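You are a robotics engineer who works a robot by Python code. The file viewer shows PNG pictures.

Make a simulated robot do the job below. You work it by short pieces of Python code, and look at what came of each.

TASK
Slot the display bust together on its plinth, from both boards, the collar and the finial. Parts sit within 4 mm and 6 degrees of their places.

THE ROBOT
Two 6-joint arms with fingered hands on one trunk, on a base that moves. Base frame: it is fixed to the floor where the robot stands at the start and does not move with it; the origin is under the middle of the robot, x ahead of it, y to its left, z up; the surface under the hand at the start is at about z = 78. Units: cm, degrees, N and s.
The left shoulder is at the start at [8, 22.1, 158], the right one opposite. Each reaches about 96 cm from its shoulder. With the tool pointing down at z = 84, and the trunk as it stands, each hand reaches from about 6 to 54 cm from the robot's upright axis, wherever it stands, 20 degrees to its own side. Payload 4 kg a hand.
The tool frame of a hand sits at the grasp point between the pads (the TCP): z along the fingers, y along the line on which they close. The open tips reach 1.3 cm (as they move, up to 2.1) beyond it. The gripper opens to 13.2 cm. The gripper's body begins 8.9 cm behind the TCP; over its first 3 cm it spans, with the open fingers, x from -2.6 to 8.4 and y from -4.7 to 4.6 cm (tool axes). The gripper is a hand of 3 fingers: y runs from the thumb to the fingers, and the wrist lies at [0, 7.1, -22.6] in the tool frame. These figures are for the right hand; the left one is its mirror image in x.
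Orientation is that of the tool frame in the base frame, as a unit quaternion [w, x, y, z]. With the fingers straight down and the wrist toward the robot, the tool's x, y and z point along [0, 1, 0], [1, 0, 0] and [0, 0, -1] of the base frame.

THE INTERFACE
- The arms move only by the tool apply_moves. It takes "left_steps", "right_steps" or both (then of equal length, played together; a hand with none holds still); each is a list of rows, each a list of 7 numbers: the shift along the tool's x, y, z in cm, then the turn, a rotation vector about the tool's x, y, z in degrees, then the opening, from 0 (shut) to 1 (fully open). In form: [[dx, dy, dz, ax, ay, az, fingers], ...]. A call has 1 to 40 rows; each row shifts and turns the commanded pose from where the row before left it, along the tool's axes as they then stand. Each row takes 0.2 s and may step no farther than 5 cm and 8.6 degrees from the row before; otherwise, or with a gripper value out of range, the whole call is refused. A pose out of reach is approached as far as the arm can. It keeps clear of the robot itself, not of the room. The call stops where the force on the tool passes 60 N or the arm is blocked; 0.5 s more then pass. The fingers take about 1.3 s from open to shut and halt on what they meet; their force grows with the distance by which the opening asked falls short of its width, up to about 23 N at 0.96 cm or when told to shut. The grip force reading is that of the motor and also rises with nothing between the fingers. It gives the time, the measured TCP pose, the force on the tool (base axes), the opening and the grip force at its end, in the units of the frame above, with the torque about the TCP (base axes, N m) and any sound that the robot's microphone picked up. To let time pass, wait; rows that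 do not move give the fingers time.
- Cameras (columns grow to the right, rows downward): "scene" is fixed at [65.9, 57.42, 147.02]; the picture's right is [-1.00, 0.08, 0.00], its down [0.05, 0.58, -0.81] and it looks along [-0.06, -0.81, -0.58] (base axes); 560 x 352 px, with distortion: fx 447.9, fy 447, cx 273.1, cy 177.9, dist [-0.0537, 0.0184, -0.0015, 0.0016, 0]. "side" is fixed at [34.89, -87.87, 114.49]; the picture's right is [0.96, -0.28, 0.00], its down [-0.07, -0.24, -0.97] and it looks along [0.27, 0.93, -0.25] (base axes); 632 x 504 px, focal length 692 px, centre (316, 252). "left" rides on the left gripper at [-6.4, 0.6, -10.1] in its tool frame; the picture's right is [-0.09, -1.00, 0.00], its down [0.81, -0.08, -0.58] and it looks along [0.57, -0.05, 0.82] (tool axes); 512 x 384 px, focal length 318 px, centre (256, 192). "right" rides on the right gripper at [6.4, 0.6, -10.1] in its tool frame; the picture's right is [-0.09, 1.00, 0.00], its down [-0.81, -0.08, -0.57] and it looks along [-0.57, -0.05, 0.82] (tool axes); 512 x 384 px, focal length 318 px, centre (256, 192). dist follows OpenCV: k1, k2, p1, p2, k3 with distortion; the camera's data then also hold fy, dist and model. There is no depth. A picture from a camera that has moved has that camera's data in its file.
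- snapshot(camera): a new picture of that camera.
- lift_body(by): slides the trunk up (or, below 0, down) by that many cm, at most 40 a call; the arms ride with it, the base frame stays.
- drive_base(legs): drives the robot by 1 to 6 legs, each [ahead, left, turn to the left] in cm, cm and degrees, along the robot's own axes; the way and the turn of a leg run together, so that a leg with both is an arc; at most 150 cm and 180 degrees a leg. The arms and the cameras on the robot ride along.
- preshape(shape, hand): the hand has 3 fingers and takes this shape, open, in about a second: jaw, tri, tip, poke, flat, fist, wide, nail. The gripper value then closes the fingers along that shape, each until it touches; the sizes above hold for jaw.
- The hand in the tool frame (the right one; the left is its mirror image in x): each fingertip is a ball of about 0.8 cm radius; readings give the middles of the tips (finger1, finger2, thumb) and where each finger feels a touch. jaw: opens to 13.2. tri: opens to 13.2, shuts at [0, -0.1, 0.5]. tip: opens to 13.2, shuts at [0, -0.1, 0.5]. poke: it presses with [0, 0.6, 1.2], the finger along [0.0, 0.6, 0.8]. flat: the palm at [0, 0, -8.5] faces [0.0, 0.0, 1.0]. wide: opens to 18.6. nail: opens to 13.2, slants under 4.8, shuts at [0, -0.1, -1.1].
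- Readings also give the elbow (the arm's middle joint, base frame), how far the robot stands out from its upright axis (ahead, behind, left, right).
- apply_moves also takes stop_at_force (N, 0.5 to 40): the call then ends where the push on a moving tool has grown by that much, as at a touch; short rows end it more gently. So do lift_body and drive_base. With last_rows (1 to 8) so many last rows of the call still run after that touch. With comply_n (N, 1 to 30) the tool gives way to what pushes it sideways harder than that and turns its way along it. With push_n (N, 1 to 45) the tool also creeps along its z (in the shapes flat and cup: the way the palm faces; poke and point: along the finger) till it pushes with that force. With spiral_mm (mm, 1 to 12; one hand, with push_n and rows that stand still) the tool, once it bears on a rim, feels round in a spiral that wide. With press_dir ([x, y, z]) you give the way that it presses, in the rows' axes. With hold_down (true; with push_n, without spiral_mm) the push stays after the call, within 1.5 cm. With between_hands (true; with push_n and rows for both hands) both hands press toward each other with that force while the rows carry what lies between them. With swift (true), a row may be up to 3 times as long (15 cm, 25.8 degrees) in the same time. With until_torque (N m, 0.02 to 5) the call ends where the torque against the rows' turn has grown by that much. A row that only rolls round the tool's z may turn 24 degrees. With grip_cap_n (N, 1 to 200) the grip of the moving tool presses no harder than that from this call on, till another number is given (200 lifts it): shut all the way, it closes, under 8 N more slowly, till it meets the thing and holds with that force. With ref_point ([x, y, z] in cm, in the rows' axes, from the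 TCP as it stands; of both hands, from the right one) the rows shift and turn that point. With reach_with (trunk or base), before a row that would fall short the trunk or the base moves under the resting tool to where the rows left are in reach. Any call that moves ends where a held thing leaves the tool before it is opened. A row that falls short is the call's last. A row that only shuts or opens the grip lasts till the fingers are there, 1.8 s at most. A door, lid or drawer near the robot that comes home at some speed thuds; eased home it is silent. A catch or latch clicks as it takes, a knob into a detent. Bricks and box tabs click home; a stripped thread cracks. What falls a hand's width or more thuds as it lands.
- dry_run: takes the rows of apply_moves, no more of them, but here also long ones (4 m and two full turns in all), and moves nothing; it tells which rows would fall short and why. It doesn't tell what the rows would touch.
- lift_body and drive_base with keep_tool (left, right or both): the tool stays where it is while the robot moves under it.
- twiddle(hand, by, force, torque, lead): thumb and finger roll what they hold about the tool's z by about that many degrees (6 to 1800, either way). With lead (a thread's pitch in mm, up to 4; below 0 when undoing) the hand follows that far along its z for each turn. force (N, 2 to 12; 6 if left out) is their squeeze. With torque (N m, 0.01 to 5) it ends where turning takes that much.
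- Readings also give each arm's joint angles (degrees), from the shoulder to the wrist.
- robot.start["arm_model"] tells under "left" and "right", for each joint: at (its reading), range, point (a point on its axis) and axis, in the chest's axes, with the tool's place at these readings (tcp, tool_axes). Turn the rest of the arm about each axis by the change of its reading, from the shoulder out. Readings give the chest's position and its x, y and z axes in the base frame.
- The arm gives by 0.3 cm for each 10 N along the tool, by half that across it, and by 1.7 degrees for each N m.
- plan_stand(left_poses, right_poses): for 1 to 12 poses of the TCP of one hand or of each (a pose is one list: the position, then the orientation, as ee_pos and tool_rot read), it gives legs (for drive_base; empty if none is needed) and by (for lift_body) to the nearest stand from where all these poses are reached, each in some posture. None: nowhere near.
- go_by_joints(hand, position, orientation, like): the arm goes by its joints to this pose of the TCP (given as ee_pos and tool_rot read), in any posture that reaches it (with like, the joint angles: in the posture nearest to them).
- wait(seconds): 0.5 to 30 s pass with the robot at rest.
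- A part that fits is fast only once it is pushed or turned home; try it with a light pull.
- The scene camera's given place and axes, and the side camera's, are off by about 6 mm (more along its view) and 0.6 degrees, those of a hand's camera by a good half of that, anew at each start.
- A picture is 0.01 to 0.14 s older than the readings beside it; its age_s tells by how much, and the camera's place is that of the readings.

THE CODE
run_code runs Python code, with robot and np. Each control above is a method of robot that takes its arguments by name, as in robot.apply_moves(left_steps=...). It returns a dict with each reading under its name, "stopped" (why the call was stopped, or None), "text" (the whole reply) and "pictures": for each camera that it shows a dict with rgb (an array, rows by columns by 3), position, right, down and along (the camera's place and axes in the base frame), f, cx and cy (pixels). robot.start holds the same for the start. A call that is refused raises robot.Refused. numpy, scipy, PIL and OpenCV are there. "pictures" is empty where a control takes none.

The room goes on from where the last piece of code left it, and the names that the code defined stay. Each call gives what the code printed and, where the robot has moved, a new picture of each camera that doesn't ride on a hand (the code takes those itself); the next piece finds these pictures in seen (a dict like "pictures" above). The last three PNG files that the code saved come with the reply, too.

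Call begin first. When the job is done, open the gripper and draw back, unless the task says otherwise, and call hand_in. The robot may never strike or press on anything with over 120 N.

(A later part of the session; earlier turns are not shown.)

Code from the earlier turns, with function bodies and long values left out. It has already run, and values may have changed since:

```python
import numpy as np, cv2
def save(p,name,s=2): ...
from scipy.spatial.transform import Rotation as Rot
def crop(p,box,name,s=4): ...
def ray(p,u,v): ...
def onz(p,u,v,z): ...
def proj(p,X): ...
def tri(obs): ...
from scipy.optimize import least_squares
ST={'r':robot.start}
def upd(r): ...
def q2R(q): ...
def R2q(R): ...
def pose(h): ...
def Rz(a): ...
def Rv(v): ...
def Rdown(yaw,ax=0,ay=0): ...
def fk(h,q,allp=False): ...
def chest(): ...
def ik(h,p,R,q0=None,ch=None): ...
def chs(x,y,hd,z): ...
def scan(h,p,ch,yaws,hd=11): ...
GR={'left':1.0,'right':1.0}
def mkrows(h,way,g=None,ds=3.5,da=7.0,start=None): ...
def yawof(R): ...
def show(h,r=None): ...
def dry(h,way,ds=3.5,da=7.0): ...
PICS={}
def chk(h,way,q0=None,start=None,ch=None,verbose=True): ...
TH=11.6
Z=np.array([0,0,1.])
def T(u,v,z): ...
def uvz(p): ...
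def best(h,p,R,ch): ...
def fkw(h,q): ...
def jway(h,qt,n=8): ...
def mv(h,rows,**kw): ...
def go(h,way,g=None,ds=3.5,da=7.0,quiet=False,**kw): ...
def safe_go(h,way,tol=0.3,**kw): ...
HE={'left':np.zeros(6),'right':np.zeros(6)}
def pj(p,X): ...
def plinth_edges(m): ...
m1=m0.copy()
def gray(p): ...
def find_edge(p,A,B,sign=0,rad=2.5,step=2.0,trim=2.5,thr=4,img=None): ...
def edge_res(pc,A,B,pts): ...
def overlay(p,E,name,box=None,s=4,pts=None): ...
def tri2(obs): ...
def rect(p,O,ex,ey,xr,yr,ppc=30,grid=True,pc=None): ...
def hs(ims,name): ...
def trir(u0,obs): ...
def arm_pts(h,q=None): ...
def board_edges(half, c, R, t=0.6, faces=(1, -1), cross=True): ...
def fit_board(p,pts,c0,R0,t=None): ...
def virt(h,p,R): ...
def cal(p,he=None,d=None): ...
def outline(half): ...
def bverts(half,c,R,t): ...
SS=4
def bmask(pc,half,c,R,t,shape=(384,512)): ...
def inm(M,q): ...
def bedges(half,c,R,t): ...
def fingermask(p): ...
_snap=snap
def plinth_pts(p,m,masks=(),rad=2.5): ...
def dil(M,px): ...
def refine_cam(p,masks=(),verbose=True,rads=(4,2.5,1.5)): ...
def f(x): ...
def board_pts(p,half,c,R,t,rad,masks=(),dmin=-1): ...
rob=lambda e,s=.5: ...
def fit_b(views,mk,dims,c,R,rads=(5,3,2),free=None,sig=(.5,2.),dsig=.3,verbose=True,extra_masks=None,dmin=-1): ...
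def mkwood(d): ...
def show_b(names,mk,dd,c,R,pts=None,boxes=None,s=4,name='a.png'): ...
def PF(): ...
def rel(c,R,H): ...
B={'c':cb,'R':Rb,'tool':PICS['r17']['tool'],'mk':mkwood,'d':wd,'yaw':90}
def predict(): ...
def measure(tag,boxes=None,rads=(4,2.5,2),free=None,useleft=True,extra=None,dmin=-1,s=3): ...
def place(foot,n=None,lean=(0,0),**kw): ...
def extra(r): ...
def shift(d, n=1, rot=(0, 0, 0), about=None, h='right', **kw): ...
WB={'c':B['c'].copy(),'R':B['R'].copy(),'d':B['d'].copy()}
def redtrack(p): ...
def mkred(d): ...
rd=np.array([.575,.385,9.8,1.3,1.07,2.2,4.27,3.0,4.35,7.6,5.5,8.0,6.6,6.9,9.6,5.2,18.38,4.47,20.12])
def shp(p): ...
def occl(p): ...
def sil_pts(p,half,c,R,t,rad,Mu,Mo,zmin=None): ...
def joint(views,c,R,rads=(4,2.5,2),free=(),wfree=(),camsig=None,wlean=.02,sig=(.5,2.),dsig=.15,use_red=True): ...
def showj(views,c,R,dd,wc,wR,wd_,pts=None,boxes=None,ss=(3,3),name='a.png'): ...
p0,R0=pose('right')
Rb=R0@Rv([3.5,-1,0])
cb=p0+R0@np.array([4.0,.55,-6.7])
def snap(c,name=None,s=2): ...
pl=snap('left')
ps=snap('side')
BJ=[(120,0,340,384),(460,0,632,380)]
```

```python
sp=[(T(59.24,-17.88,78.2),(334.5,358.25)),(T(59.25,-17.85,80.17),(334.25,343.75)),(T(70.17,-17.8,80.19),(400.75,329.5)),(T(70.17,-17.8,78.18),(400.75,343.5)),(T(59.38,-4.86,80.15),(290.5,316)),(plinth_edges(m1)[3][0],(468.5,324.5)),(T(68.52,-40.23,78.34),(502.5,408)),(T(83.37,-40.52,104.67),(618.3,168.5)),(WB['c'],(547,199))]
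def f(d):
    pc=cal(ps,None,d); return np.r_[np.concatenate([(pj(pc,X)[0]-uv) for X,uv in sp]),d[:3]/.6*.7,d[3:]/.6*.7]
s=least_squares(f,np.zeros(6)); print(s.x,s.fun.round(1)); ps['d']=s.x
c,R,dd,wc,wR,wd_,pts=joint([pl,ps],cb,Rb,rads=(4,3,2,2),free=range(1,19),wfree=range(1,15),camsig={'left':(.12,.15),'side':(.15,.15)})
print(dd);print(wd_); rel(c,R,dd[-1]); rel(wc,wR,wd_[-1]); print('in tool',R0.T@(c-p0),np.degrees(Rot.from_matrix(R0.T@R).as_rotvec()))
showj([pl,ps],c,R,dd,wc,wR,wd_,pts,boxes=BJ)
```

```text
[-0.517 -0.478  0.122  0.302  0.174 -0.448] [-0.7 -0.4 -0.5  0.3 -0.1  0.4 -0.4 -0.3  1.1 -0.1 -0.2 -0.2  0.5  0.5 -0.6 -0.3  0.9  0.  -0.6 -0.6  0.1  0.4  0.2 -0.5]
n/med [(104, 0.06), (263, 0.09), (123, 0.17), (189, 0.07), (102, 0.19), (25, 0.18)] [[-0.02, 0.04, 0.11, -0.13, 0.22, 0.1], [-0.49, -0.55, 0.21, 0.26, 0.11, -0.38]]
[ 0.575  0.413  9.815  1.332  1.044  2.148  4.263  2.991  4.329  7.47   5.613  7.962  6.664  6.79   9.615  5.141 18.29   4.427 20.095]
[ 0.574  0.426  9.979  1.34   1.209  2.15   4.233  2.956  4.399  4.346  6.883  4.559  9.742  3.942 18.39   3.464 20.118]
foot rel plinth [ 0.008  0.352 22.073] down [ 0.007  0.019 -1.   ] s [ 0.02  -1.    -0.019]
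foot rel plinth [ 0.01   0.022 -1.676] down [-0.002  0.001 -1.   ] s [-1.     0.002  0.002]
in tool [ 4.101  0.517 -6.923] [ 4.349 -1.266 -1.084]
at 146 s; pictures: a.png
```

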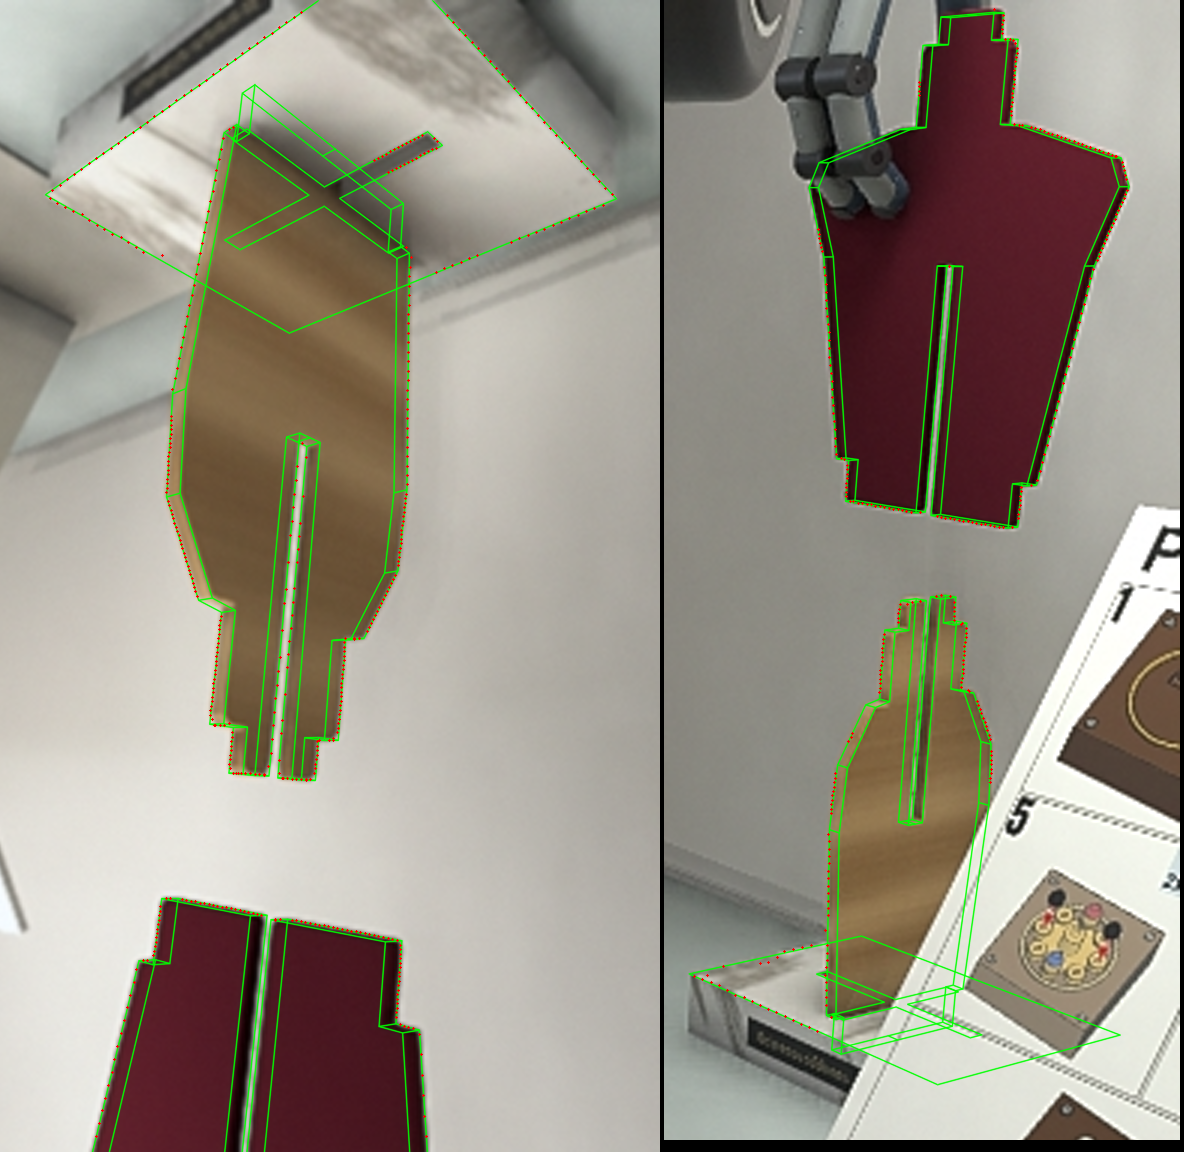

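```python
B.update(c=c,R=R,d=dd,tool=pose('right')); WB.update(c=wc,R=wR,d=wd_)
CD={'left':pl['d'].copy(),'side':ps['d'].copy()}
def meas2(rads=(4,2.5,1.8),wlean=.02,showit=True,**kw):
    global pl,ps
    pl=snap('left'); ps=snap('side'); pl['d']=CD['left'].copy(); ps['d']=CD['side'].copy()
    c,R=predict()
    c,R,dd,wc,wR,wd_,pts=joint([pl,ps],c,R,rads=rads,wlean=wlean,**kw)
    CD['left']=pl['d'].copy(); B.update(c=c,R=R,d=dd,tool=pose('right')); WB.update(c=wc,R=wR)
    print('red ',end='');rel(c,R,dd[-1]); print('wood',end='');rel(wc,wR,0)
    p0,R0=pose('right'); print('in tool',R0.T@(c-p0),np.degrees(Rot.from_matrix(R0.T@R).as_rotvec()))
    if showit: showj([pl,ps],c,R,dd,wc,wR,wd_,pts,boxes=BJ)
def step(foot,n=4,**kw):
    o,Rp=PF(); Rt=Rdown(TH+m1[3]+B['yaw']); ft=o+Rp@np.array(foot,float)
    c,R=B['c'],B['R']; fc=c+R[:,2]*B['d'][-1]; M=Rt@R.T
    rot=np.degrees(Rot.from_matrix(Rp.T@M@Rp).as_rotvec()); d=Rp.T@(ft-fc); print('step',d.round(2),rot.round(2))
    return shift(d,n,rot,about=fc,**kw)
step((0.03,0,19.3),5)
meas2()
```

```text
step [ 0.02 -0.35 -2.77] [-1.08  0.41 -1.15]
moved [ 0.32 -0.37 -2.66] F [ 0.1 -0.2 -0.9] M [ 0.05 -0.    0.  ] stop None
n/med [(163, 0.07), (273, 0.07), (125, 0.16), (200, 0.08), (103, 0.17), (24, 0.16)] [[-0.0, 0.04, 0.14, -0.12, 0.3, 0.1], [-0.49, -0.55, 0.21, 0.25, 0.11, -0.38]]
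red foot rel plinth [ 0.124 -0.059 19.469] down [-0.001  0.002 -1.   ] s [ 0.001 -1.    -0.002]
woodfoot rel plinth [ 0.041 -0.    18.443] down [-0.002  0.001 -1.   ] s [-1.     0.002  0.002]
in tool [ 3.927  0.53  -6.912] [ 4.392 -1.319 -1.353]
at 147 s; pictures: scene, side, a.png
```

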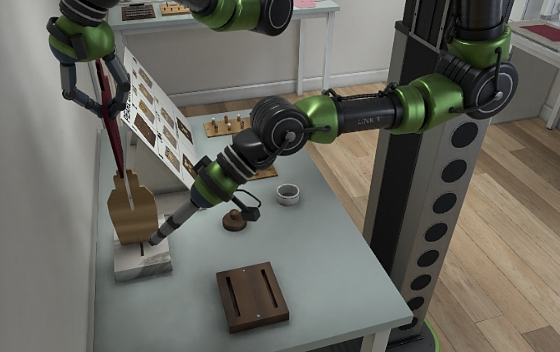

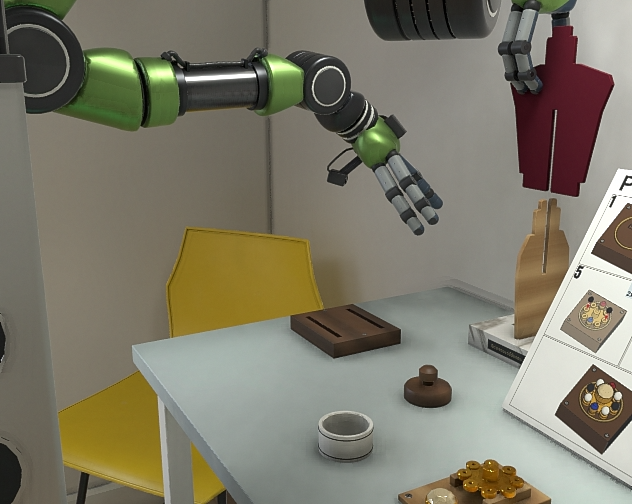

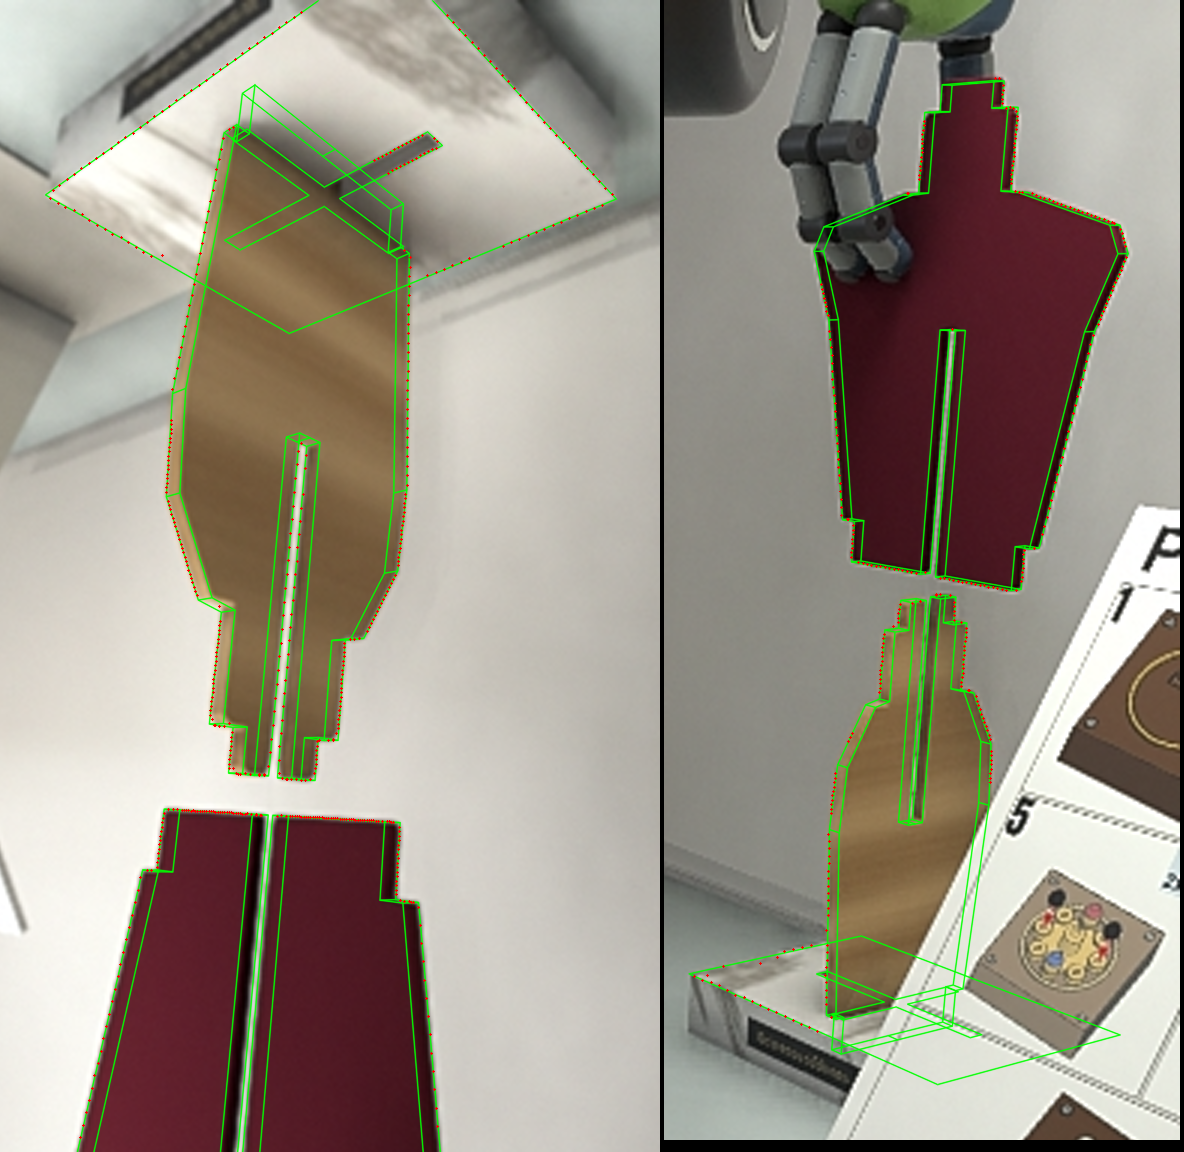

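```python
step((0.04,0,18.9),3,stop_at_force=3)
meas2(showit=False)
o,Rp=PF(); b=Rp.T@(B['c']+B['R'][:,2]*B['d'][-1]-o)
if abs(b[0]-.04)<.08 and abs(b[1])<.08:
    step((0.04,0,16.0),12,stop_at_force=3)
    meas2(wlean=.5)
```

```text
step [-0.08  0.06 -0.57] [-0.09 -0.06 -0.07]
moved [-0.1   0.15 -0.57] F [ 0.1 -0.5 -1.6] M [ 0.04 -0.03  0.  ] stop None
n/med [(165, 0.09), (274, 0.08), (124, 0.15), (192, 0.08), (95, 0.19), (24, 0.17)] [[0.0, 0.04, 0.15, -0.12, 0.31, 0.09], [-0.49, -0.55, 0.21, 0.25, 0.11, -0.38]]
red foot rel plinth [ 0.018  0.027 18.796] down [-0.002  0.002 -1.   ] s [ 0.002 -1.    -0.002]
woodfoot rel plinth [ 0.041 -0.    18.443] down [-0.002  0.001 -1.   ] s [-1.     0.002  0.002]
in tool [ 3.998  0.529 -6.808] [ 4.367 -1.333 -1.23 ]
step [ 0.02 -0.03 -2.8 ] [-0.11 -0.09 -0.11]
moved [-0.07 -0.01 -2.76] F [0.7 0.9 0. ] M [0.04 0.02 0.02] stop None
n/med [(122, 0.06), (196, 0.07), (125, 0.18), (175, 0.1), (69, 0.18), (25, 0.17)] [[0.0, 0.04, 0.14, -0.11, 0.28, 0.07], [-0.49, -0.55, 0.21, 0.25, 0.11, -0.38]]
red foot rel plinth [-0.01   0.031 16.08 ] down [ 0.003  0.001 -1.   ] s [-0.005 -1.    -0.001]
woodfoot rel plinth [ 0.041 -0.009 18.443] down [-0.002  0.002 -1.   ] s [-1.     0.002  0.002]
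in tool [ 3.96   0.495 -6.851] [ 4.15  -1.322 -1.241]
at 151 s; pictures: scene, side, a.png
```

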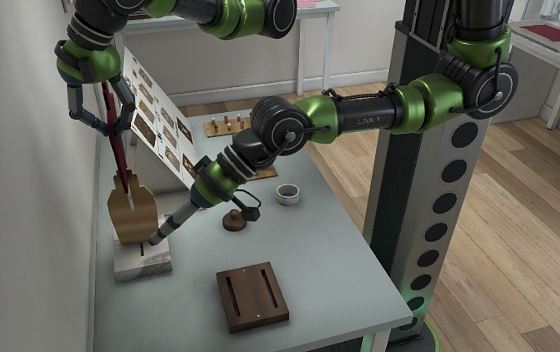

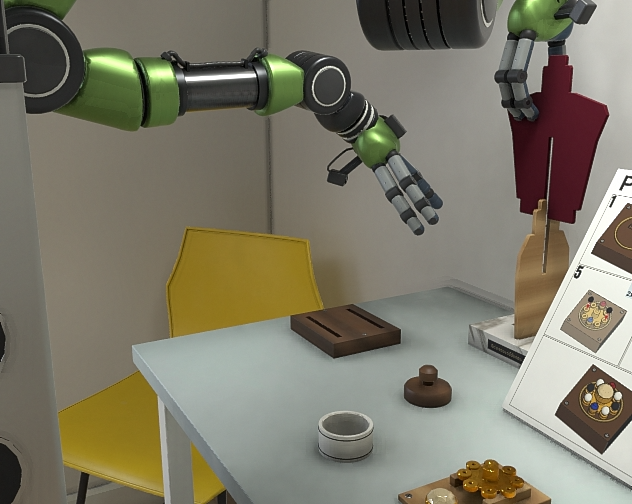

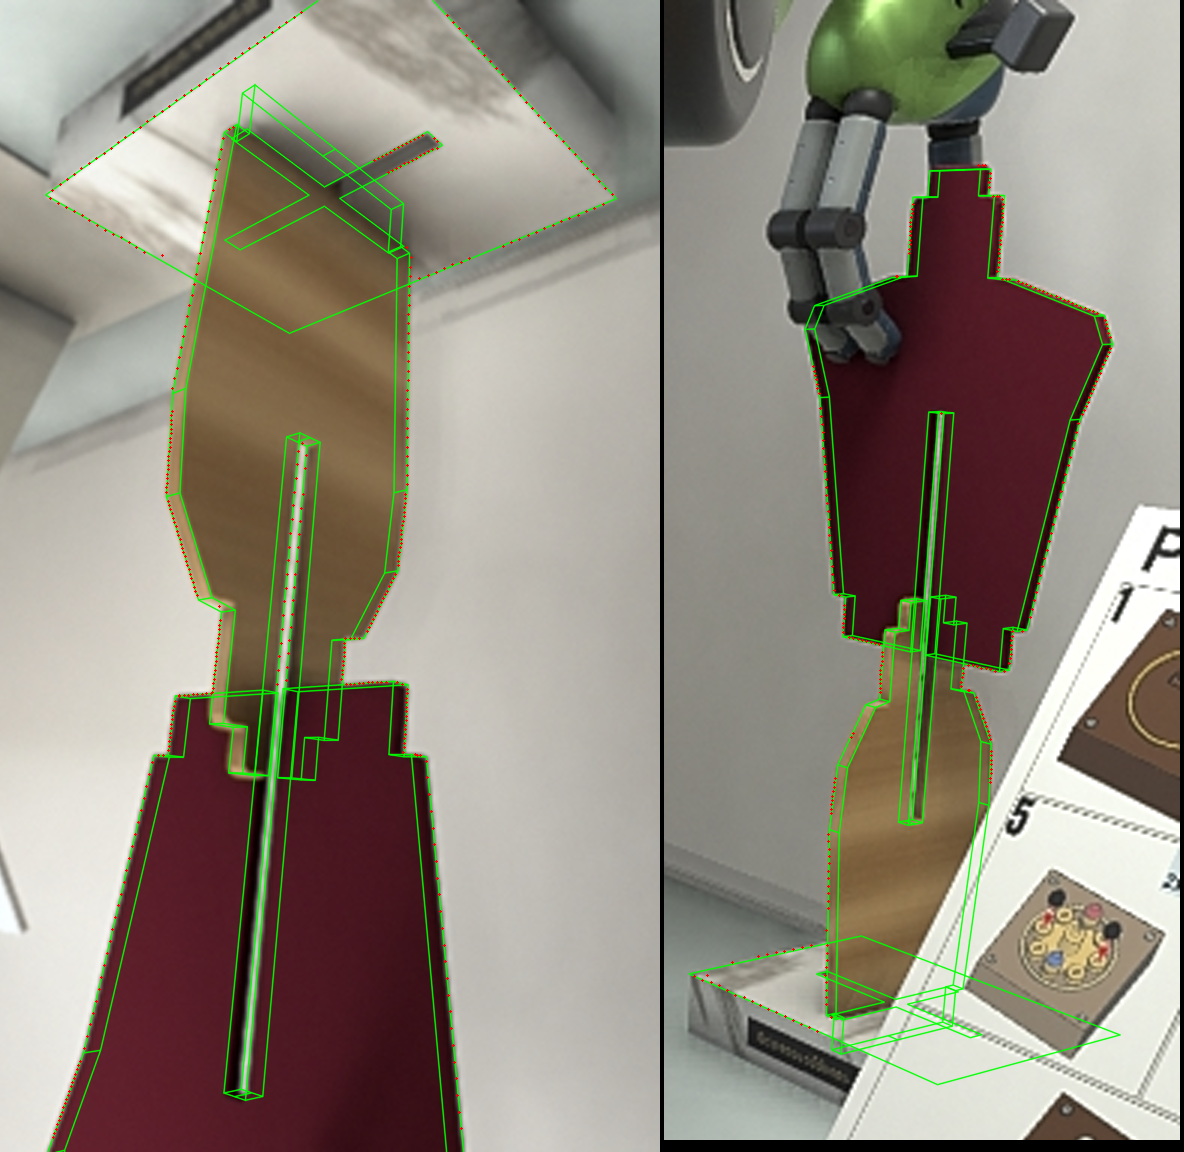

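```python
for z in (12.5,9.0):
    r=step((0.03,0,z),12,stop_at_force=3)
    meas2(wlean=.5)
    if r['stopped']: break
```

```text
step [ 0.04 -0.03 -3.58] [-0.03  0.18  0.28]
moved [ 0.11  0.17 -3.57] F [ 0.5 -0.1 -1. ] M [0.02 0.01 0.  ] stop None
n/med [(156, 0.06), (119, 0.1), (123, 0.19), (156, 0.08), (36, 0.17), (27, 0.21)] [[-0.0, 0.04, 0.13, -0.09, 0.24, 0.05], [-0.49, -0.55, 0.21, 0.26, 0.11, -0.38]]
red foot rel plinth [ 0.054  0.129 12.378] down [-0.008  0.001 -1.   ] s [-0.001 -1.    -0.001]
woodfoot rel plinth [ 0.041  0.019 18.443] down [-0.002  0.    -1.   ] s [-1.     0.002  0.002]
in tool [ 4.023  0.369 -6.729] [ 3.831 -1.278 -1.088]
step [-0.02 -0.13 -3.38] [-0.03 -0.46  0.03]
moved [-0.06 -0.08 -3.46] F [ 0.2 -0.6 -1. ] M [-0.    0.04 -0.02] stop None
n/med [(161, 0.06), (80, 0.1), (119, 0.19), (126, 0.09), (31, 0.19), (27, 0.22)] [[0.01, 0.06, 0.12, -0.13, 0.26, 0.01], [-0.49, -0.55, 0.21, 0.25, 0.11, -0.38]]
red foot rel plinth [0.121 0.03  9.042] down [ 0.005 -0.001 -1.   ] s [-0.002 -1.     0.001]
woodfoot rel plinth [ 0.041  0.021 18.443] down [-0.002 -0.    -1.   ] s [-1.     0.002  0.002]
in tool [ 4.045  0.452 -6.826] [ 4.062 -1.479 -1.109]
at 157 s; pictures: scene, side, a.png
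```

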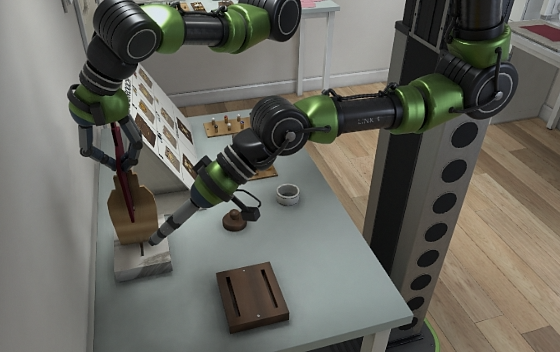

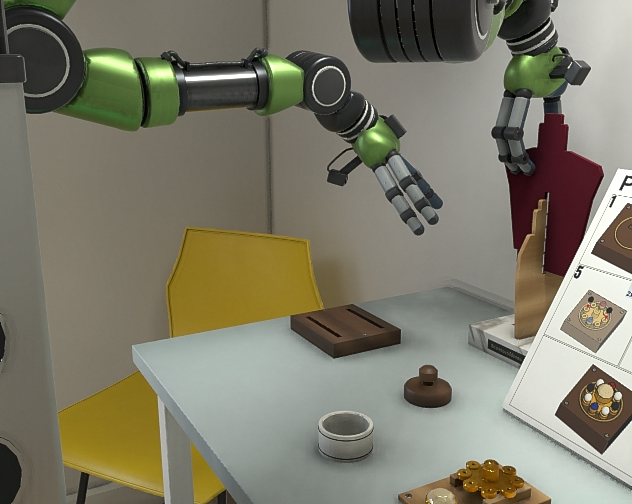

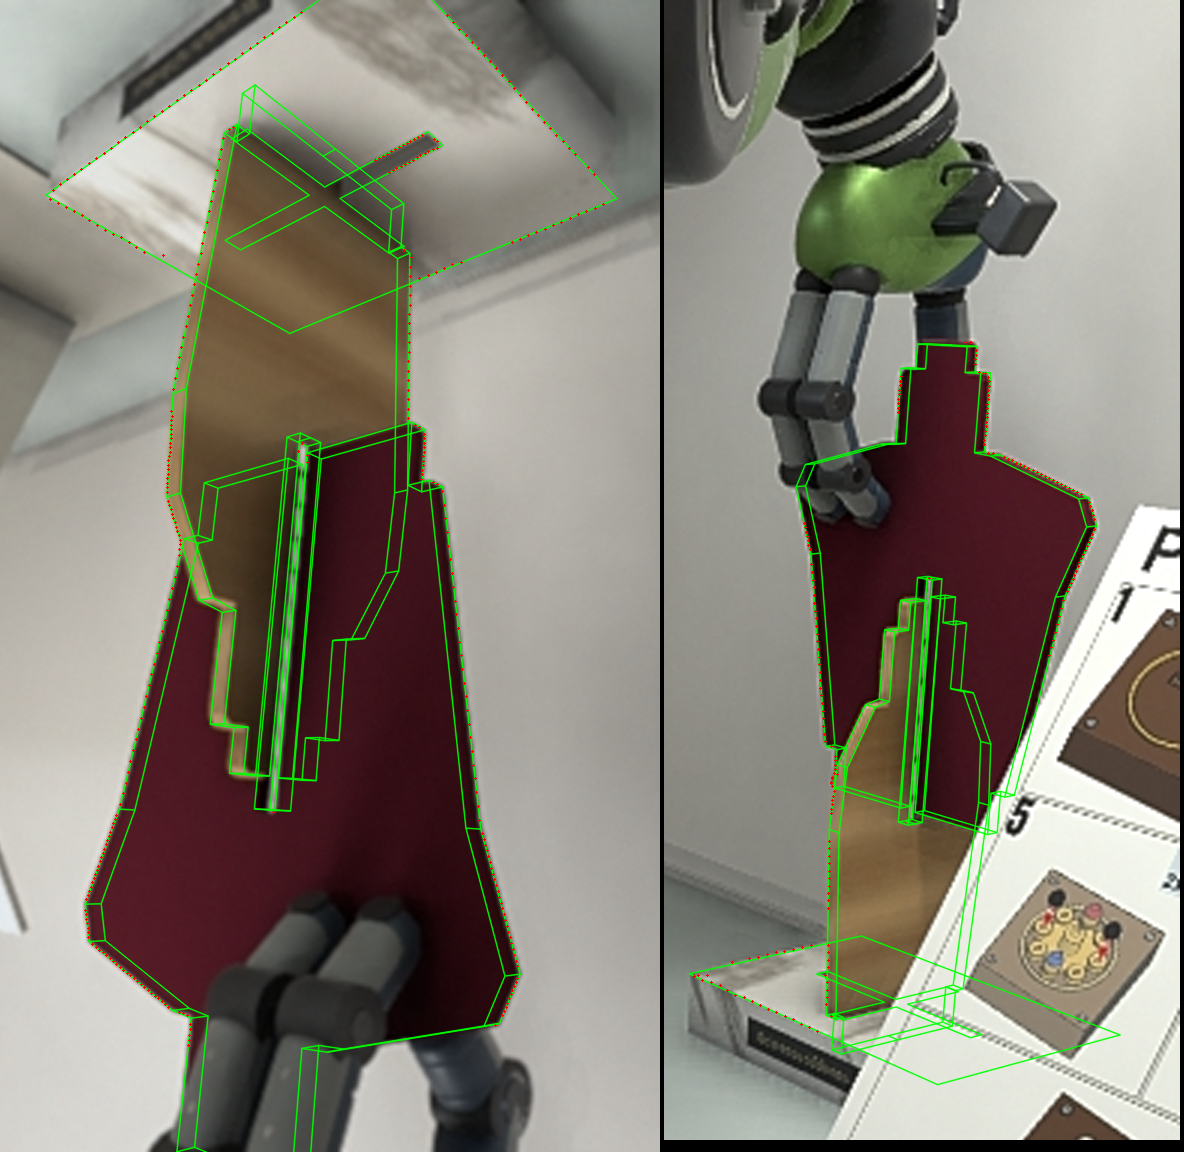

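```python
r=shift((-.04,0,-2.0),14,stop_at_force=3)
meas2(wlean=.5,showit=False)
if not r['stopped']:
    for z in (3.5,0.5):
        r=step((0.01,0.01,z),12,stop_at_force=3)
        meas2(wlean=.5)
        if r['stopped']: break
else: meas2(wlean=.5)
```

```text
moved [-0.07 -0.12 -1.86] F [-0.3 -0.  -1.5] M [ 0.03 -0.01  0.02] stop None
n/med [(150, 0.06), (64, 0.14), (117, 0.17), (97, 0.09), (26, 0.19), (28, 0.35)] [[0.03, 0.07, 0.12, -0.14, 0.27, -0.02], [-0.49, -0.55, 0.21, 0.25, 0.11, -0.38]]
red foot rel plinth [ 0.079 -0.058  7.112] down [ 0.006  0.001 -1.   ] s [-0.001 -1.    -0.001]
woodfoot rel plinth [ 0.041  0.009 18.443] down [-0.002  0.001 -1.   ] s [-1.     0.002  0.002]
in tool [ 4.057  0.46  -6.757] [ 4.259 -1.595 -1.061]
step [-0.07  0.07 -3.61] [-0.06  0.34  0.05]
moved [ 0.03  0.17 -3.71] F [-1.   0.1 -1.4] M [ 0.    0.01 -0.03] stop None
n/med [(140, 0.06), (48, 0.12), (109, 0.19), (91, 0.1), (14, 0.19), (26, 0.28)] [[0.02, 0.05, 0.15, -0.08, 0.29, 0.0], [-0.49, -0.55, 0.21, 0.25, 0.11, -0.38]]
red foot rel plinth [0.024 0.074 3.436] down [-0.004  0.001 -1.   ] s [-0.001 -1.    -0.001]
woodfoot rel plinth [ 0.041  0.23  18.441] down [-0.002 -0.011 -1.   ] s [-1.     0.002  0.002]
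in tool [ 4.06   0.398 -6.81 ] [ 4.164 -1.353 -1.159]
step [-0.01 -0.06 -2.94] [-0.03 -0.21  0.05]
moved [ 0.05 -0.   -2.88] F [-0.6  0.5 -0.5] M [-0.01  0.01  0.02] stop None
n/med [(141, 0.08), (30, 0.54), (98, 0.18), (91, 0.1), (6, 0.24), (27, 0.35)] [[0.07, 0.05, 0.17, -0.08, 0.37, 0.0], [-0.49, -0.55, 0.21, 0.25, 0.11, -0.38]]
red foot rel plinth [0.075 0.058 0.536] down [ 0.003 -0.008 -1.   ] s [ 0.001 -1.     0.008]
woodfoot rel plinth [ 0.041  0.124 18.442] down [-0.002 -0.005 -1.   ] s [-1.     0.002  0.002]
in tool [ 3.927  0.494 -6.777] [ 4.179 -1.01  -1.221]
at 166 s; pictures: scene, side, a.png
```

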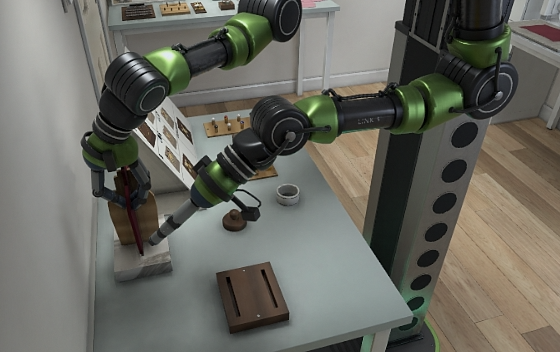

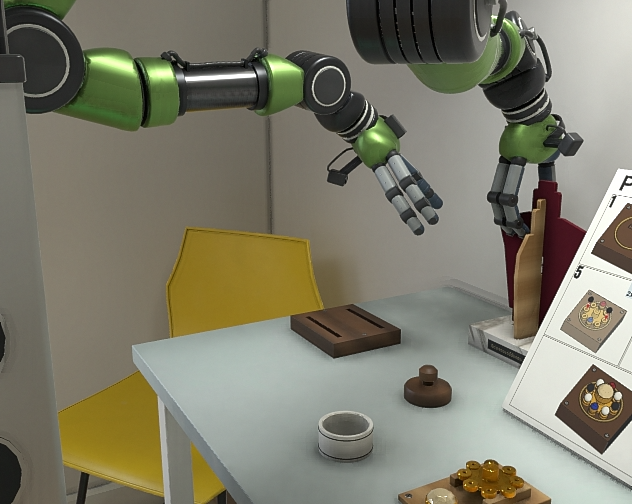

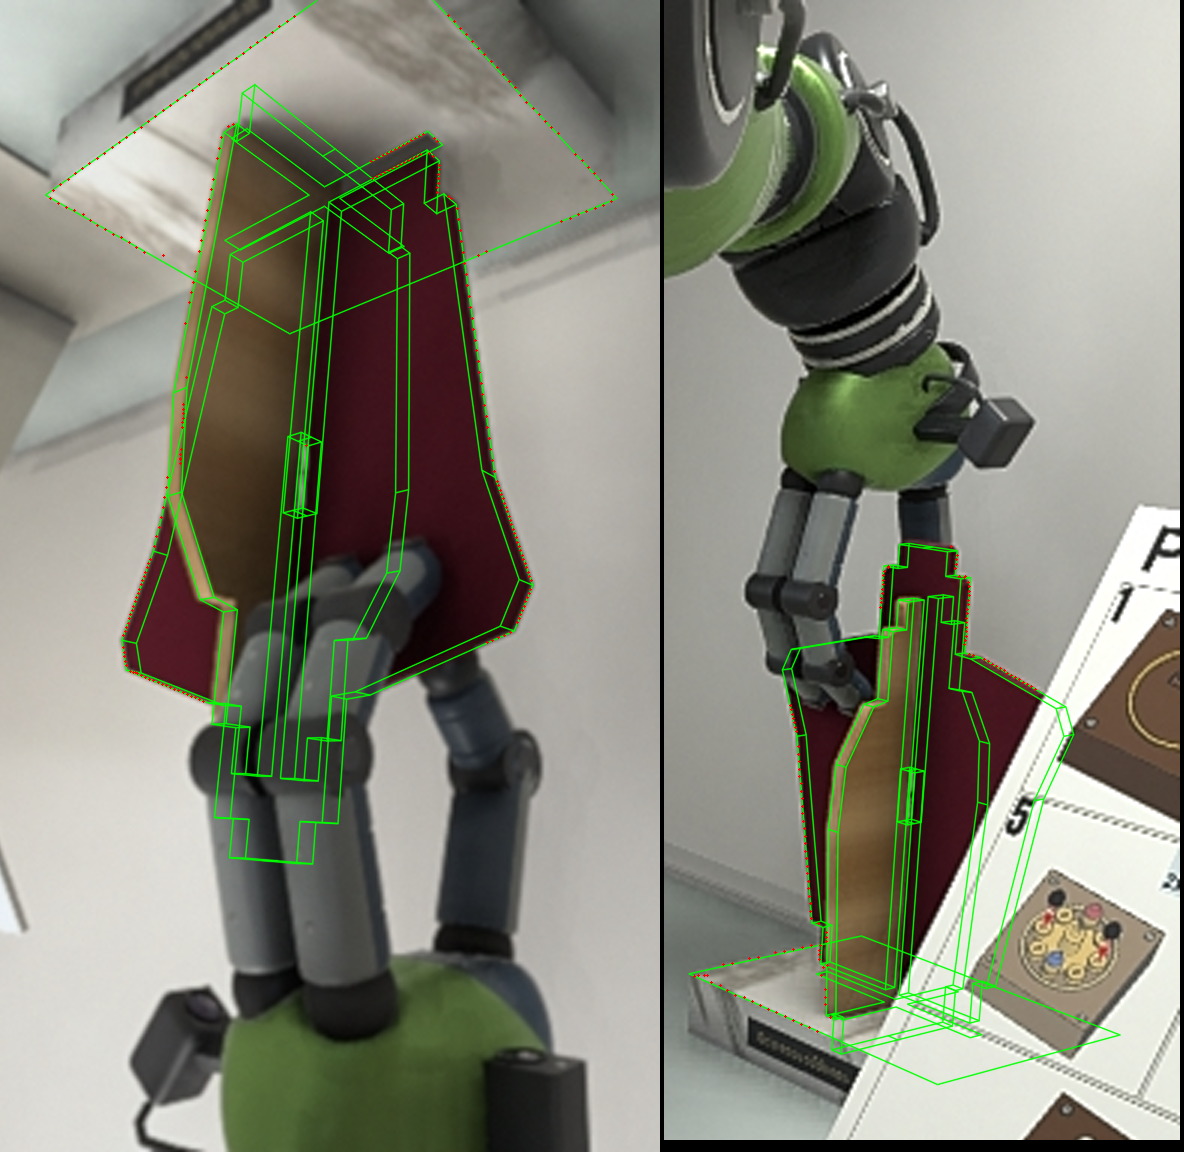

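```python
r=shift((-.06,-.06,-.3),3,stop_at_force=3)
meas2(wlean=.3,showit=False)
r=shift((0,0,-1.0),10,stop_at_force=3)
meas2(wlean=.3)
```

```text
moved [-0.22 -0.11 -0.38] F [ 0.1  0.7 -0.7] M [0.04 0.02 0.01] stop None
n/med [(140, 0.08), (42, 0.24), (85, 0.18), (83, 0.14), (5, 0.32), (23, 0.21)] [[0.16, 0.08, 0.14, -0.14, 0.44, -0.07], [-0.49, -0.55, 0.21, 0.25, 0.11, -0.38]]
red foot rel plinth [-0.03   0.039  0.125] down [ 0.002  0.005 -1.   ] s [ 0.006 -1.    -0.005]
woodfoot rel plinth [ 0.041 -0.054 18.442] down [-0.002  0.004 -1.   ] s [-1.     0.002  0.002]
in tool [ 4.087  0.348 -6.752] [ 4.099 -1.71  -1.551]
moved [ 0.06 -0.01 -0.88] F [ 0.4 -0.2 -0.7] M [ 0.04 -0.01 -0.02] stop None
n/med [(110, 0.06), (42, 0.36), (87, 0.15), (75, 0.11), (18, 0.2), (22, 0.21)] [[0.14, 0.08, 0.17, -0.12, 0.45, -0.08], [-0.49, -0.55, 0.21, 0.26, 0.11, -0.38]]
red foot rel plinth [ 0.015  0.033 -0.811] down [ 0.004  0.003 -1.   ] s [ 0.002 -1.    -0.003]
woodfoot rel plinth [ 0.041 -0.156 18.442] down [-0.002  0.009 -1.   ] s [-1.     0.002  0.002]
in tool [ 4.044  0.392 -6.694] [ 4.191 -1.619 -1.306]
at 169 s; pictures: scene, side, a.png
```

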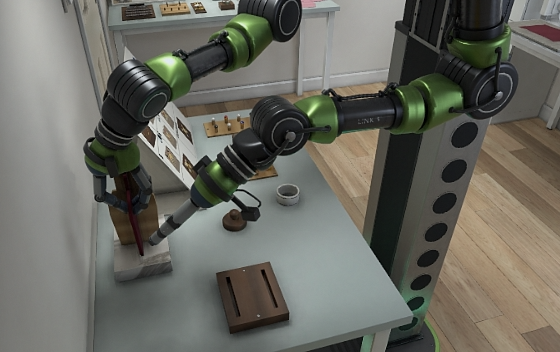

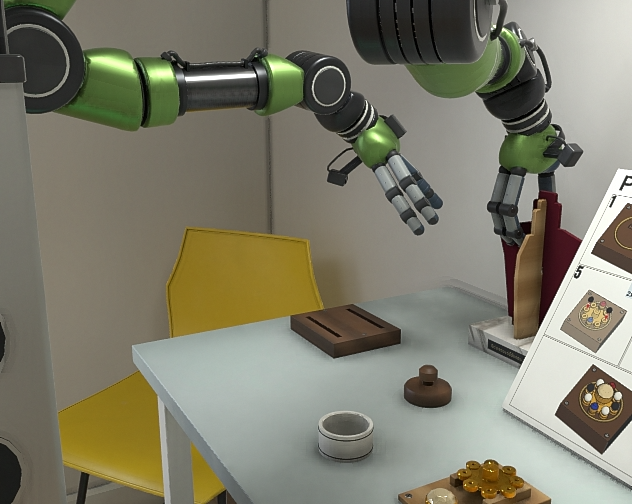

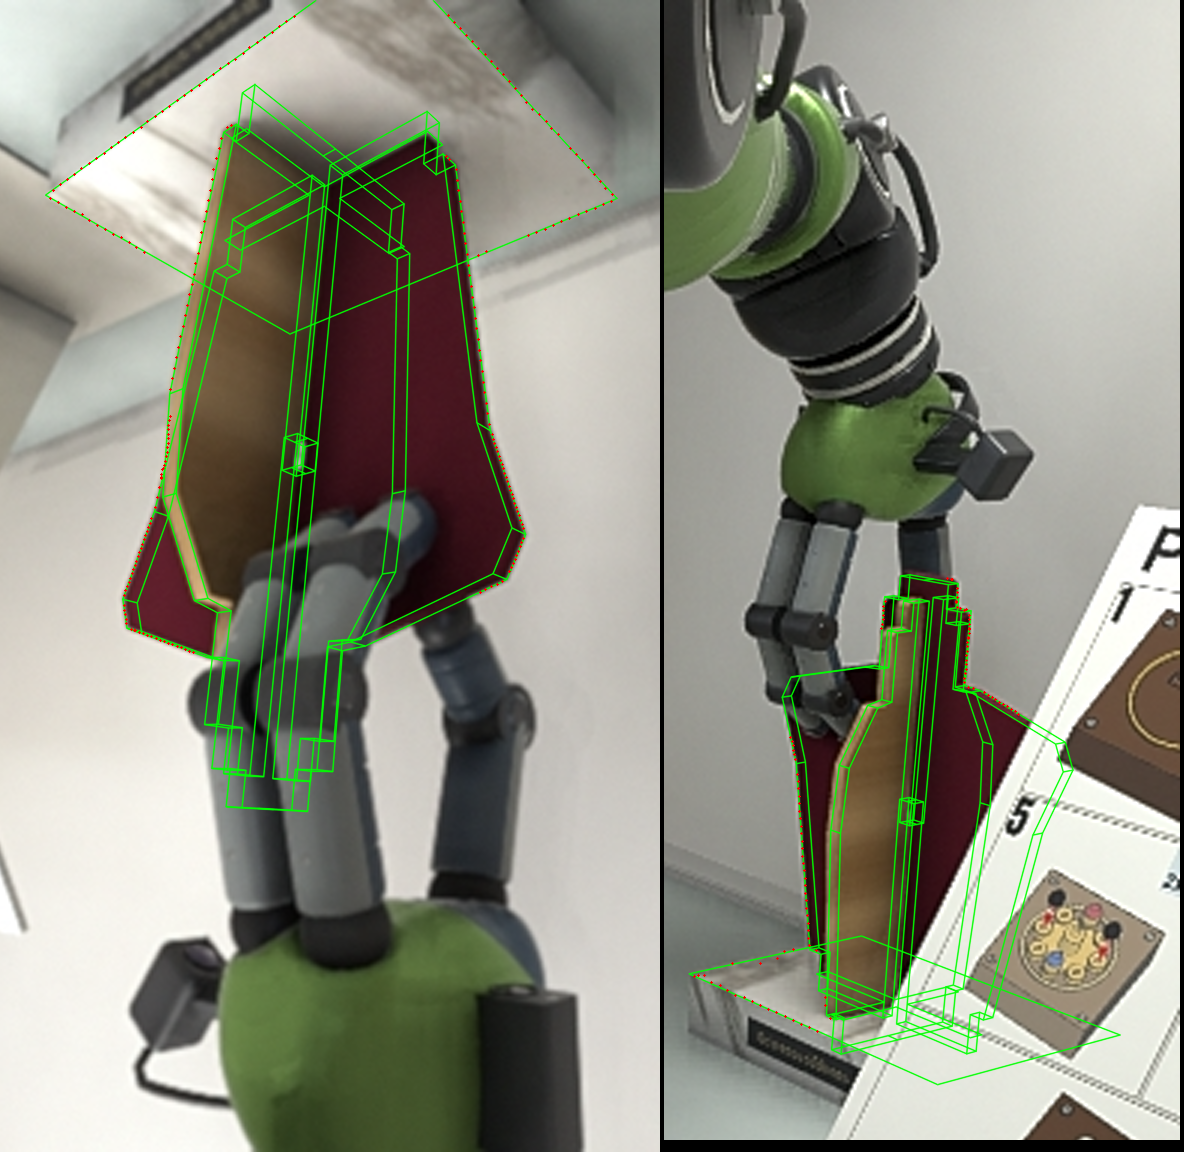

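```python
r=shift((0.03,0.02,-1.3),13,stop_at_force=3.5)
r=upd(robot.wait(seconds=.6)); extra(r)
meas2(wlean=.3)
```

```text
! stopped in row 13 (right hand): the force on the tool changed by as much as was asked; the commanded pose now lies on the row's line, as far along as the tool got
moved [ 0.11 -0.1  -1.02] F [ 0.2  0.9 -0.1] M [ 0.01 -0.01  0.  ] stop stopped in row 13 (right hand): the force on the tool changed by as much as was asked; the commanded pose now lies on the row's line, as far along as the tool got
   ! right_mean force: [0.31, -0.04, 0.11]
n/med [(119, 0.07), (37, 0.38), (80, 0.18), (61, 0.13), (28, 0.27), (22, 0.22)] [[0.18, 0.09, 0.17, -0.13, 0.49, -0.12], [-0.49, -0.55, 0.21, 0.26, 0.11, -0.38]]
red foot rel plinth [ 0.066 -0.057 -1.781] down [ 0.007 -0.003 -1.   ] s [ 0.002 -1.     0.003]
woodfoot rel plinth [ 0.041 -0.152 18.442] down [-0.002  0.009 -1.   ] s [-1.     0.002  0.002]
in tool [ 3.921  0.506 -6.74 ] [ 4.387 -1.267 -1.289]
at 173 s; pictures: scene, side, a.png
```

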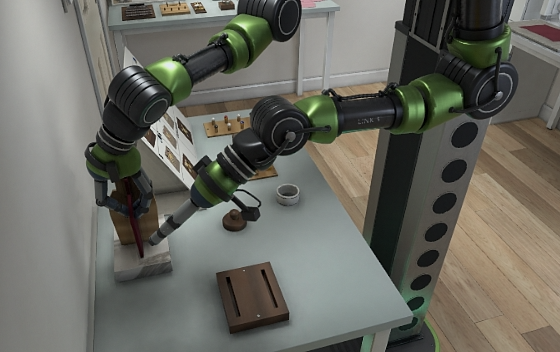

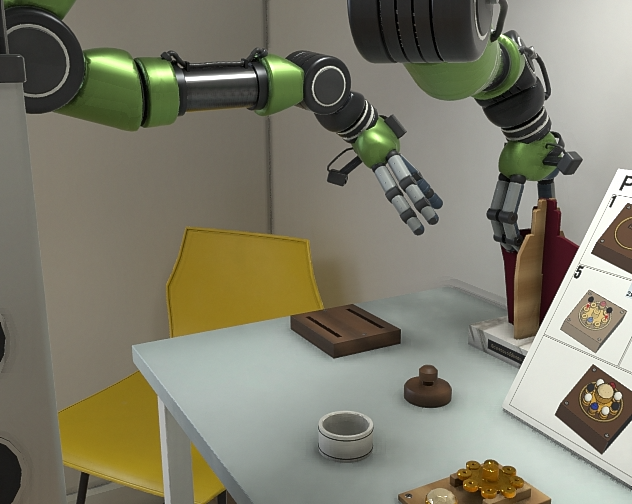

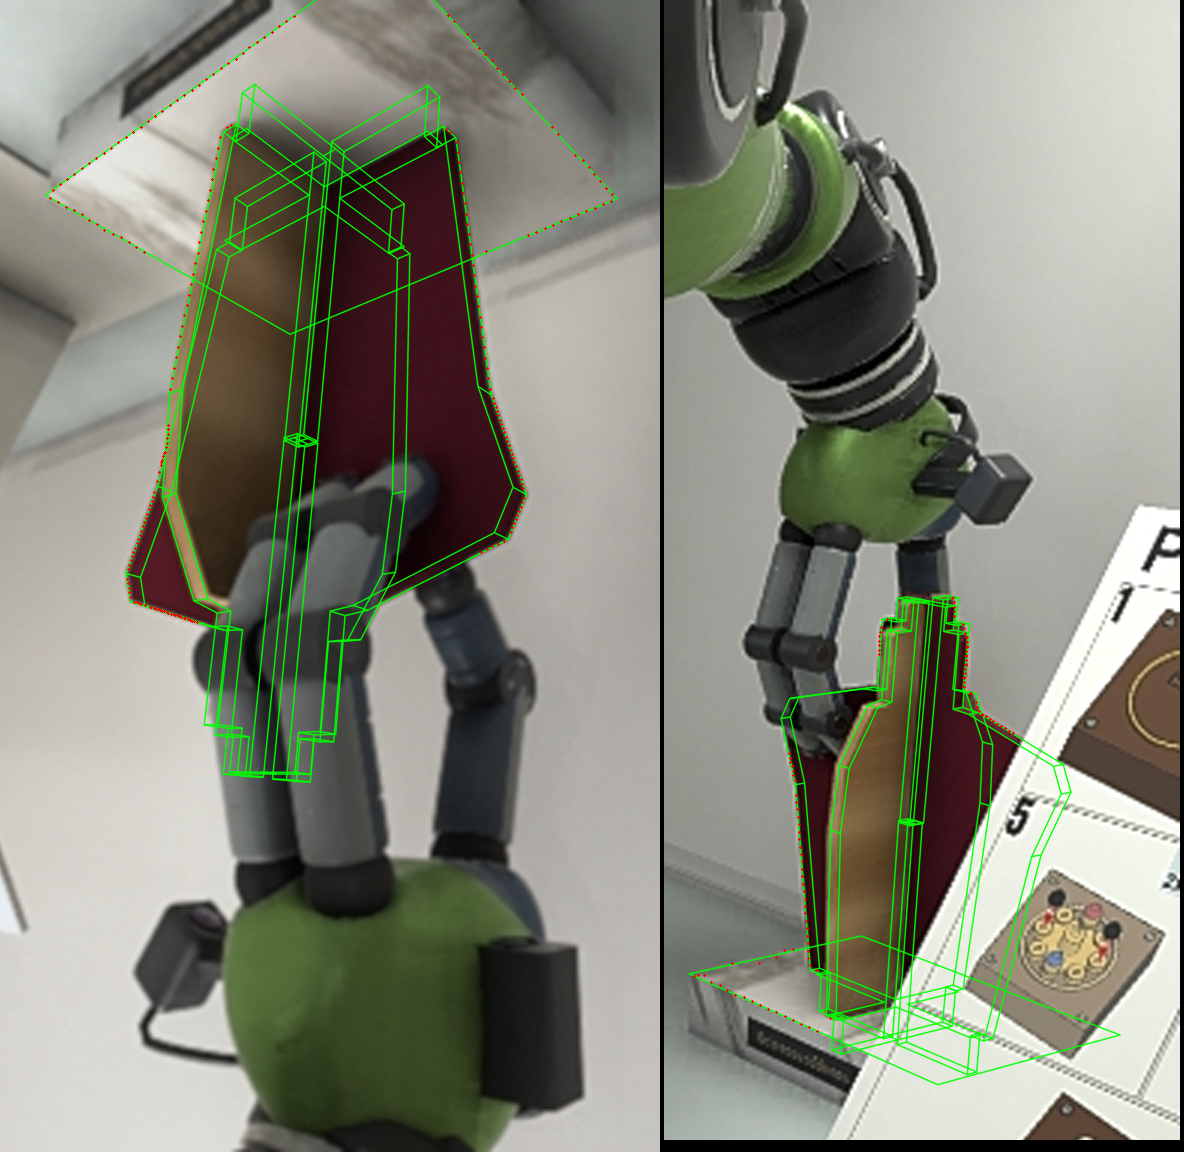

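```python
r=mv('right',[[0,0,0,0,0,0,g] for g in (.1,.14,.18,.24,.3,.3)]); GR['right']=.3
show('right')
p0,R0=pose('right')
safe_go('right',[(p0+Z*11,R0)],ds=1.0,stop_at_force=4)
B['held']=False; B['tool']=pose('right')
safe_go('right',[(T(82,-31,106),Rdown(185,0,15))],g=.8)
B['tool']=pose('right')
meas2(wlean=.5,free=[3,4,5,6],wfree=[3,4,5,6])
snap('right','r25'); snap('left','l10');
```

```text
! right_mean force: [0.01, -0.02, 0.14]
right p [87.53 -8.84 92.55] yaw -169.1 z [-0.064 -0.04  -0.997] F [0.9, 1.4, 0.4] M [0.02, -0.01, 0.0] w 4.07 gf 0.0 q [-37.3, 27.0, 0.0, 60.5, -25.6, -60.7, -135.5] stop None
right p [ 87.38  -8.92 103.39] yaw -168.9 z [-0.063 -0.039 -0.997] F [0.4, 0.1, 0.2] M [0.02, -0.02, -0.02] w 4.07 gf 0.2 q [-37.3, 26.8, 0.0, 79.0, -22.7, -77.4, -143.6] stop None
   err [-0.15 -0.08 -0.16] [ 0.094 -0.07   0.16 ]
right p [ 86.54 -13.86 106.25] yaw -175.2 z [ 0.023 -0.256 -0.966] F [0.9, -0.2, 0.1] M [0.02, 0.01, 0.02] w 10.5 gf 0.1 q [-40.1, 25.1, 0.0, 84.3, -37.2, -87.9, -144.6] stop None
   err [-0.019  0.018  0.25 ] [ 0.12  -0.094 -0.163]
n/med [(190, 0.12), (135, 0.18), (84, 0.22), (124, 0.13), (30, 0.65), (21, 0.2)] [[0.13, 0.09, 0.28, 0.04, 0.5, -0.14], [-0.49, -0.54, 0.21, 0.25, 0.11, -0.38]]
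red foot rel plinth [ 0.057  0.004 -1.708] down [ 0.005  0.001 -1.   ] s [-0.    -1.    -0.001]
woodfoot rel plinth [ 0.041 -0.106 18.442] down [-0.002  0.007 -1.   ] s [-1.     0.002  0.002]
in tool [-2.865 -1.804  6.246] [  1.151 -14.952  -7.421]
at 181 s; pictures: scene, side, a.png, r25.png, l10.png
```

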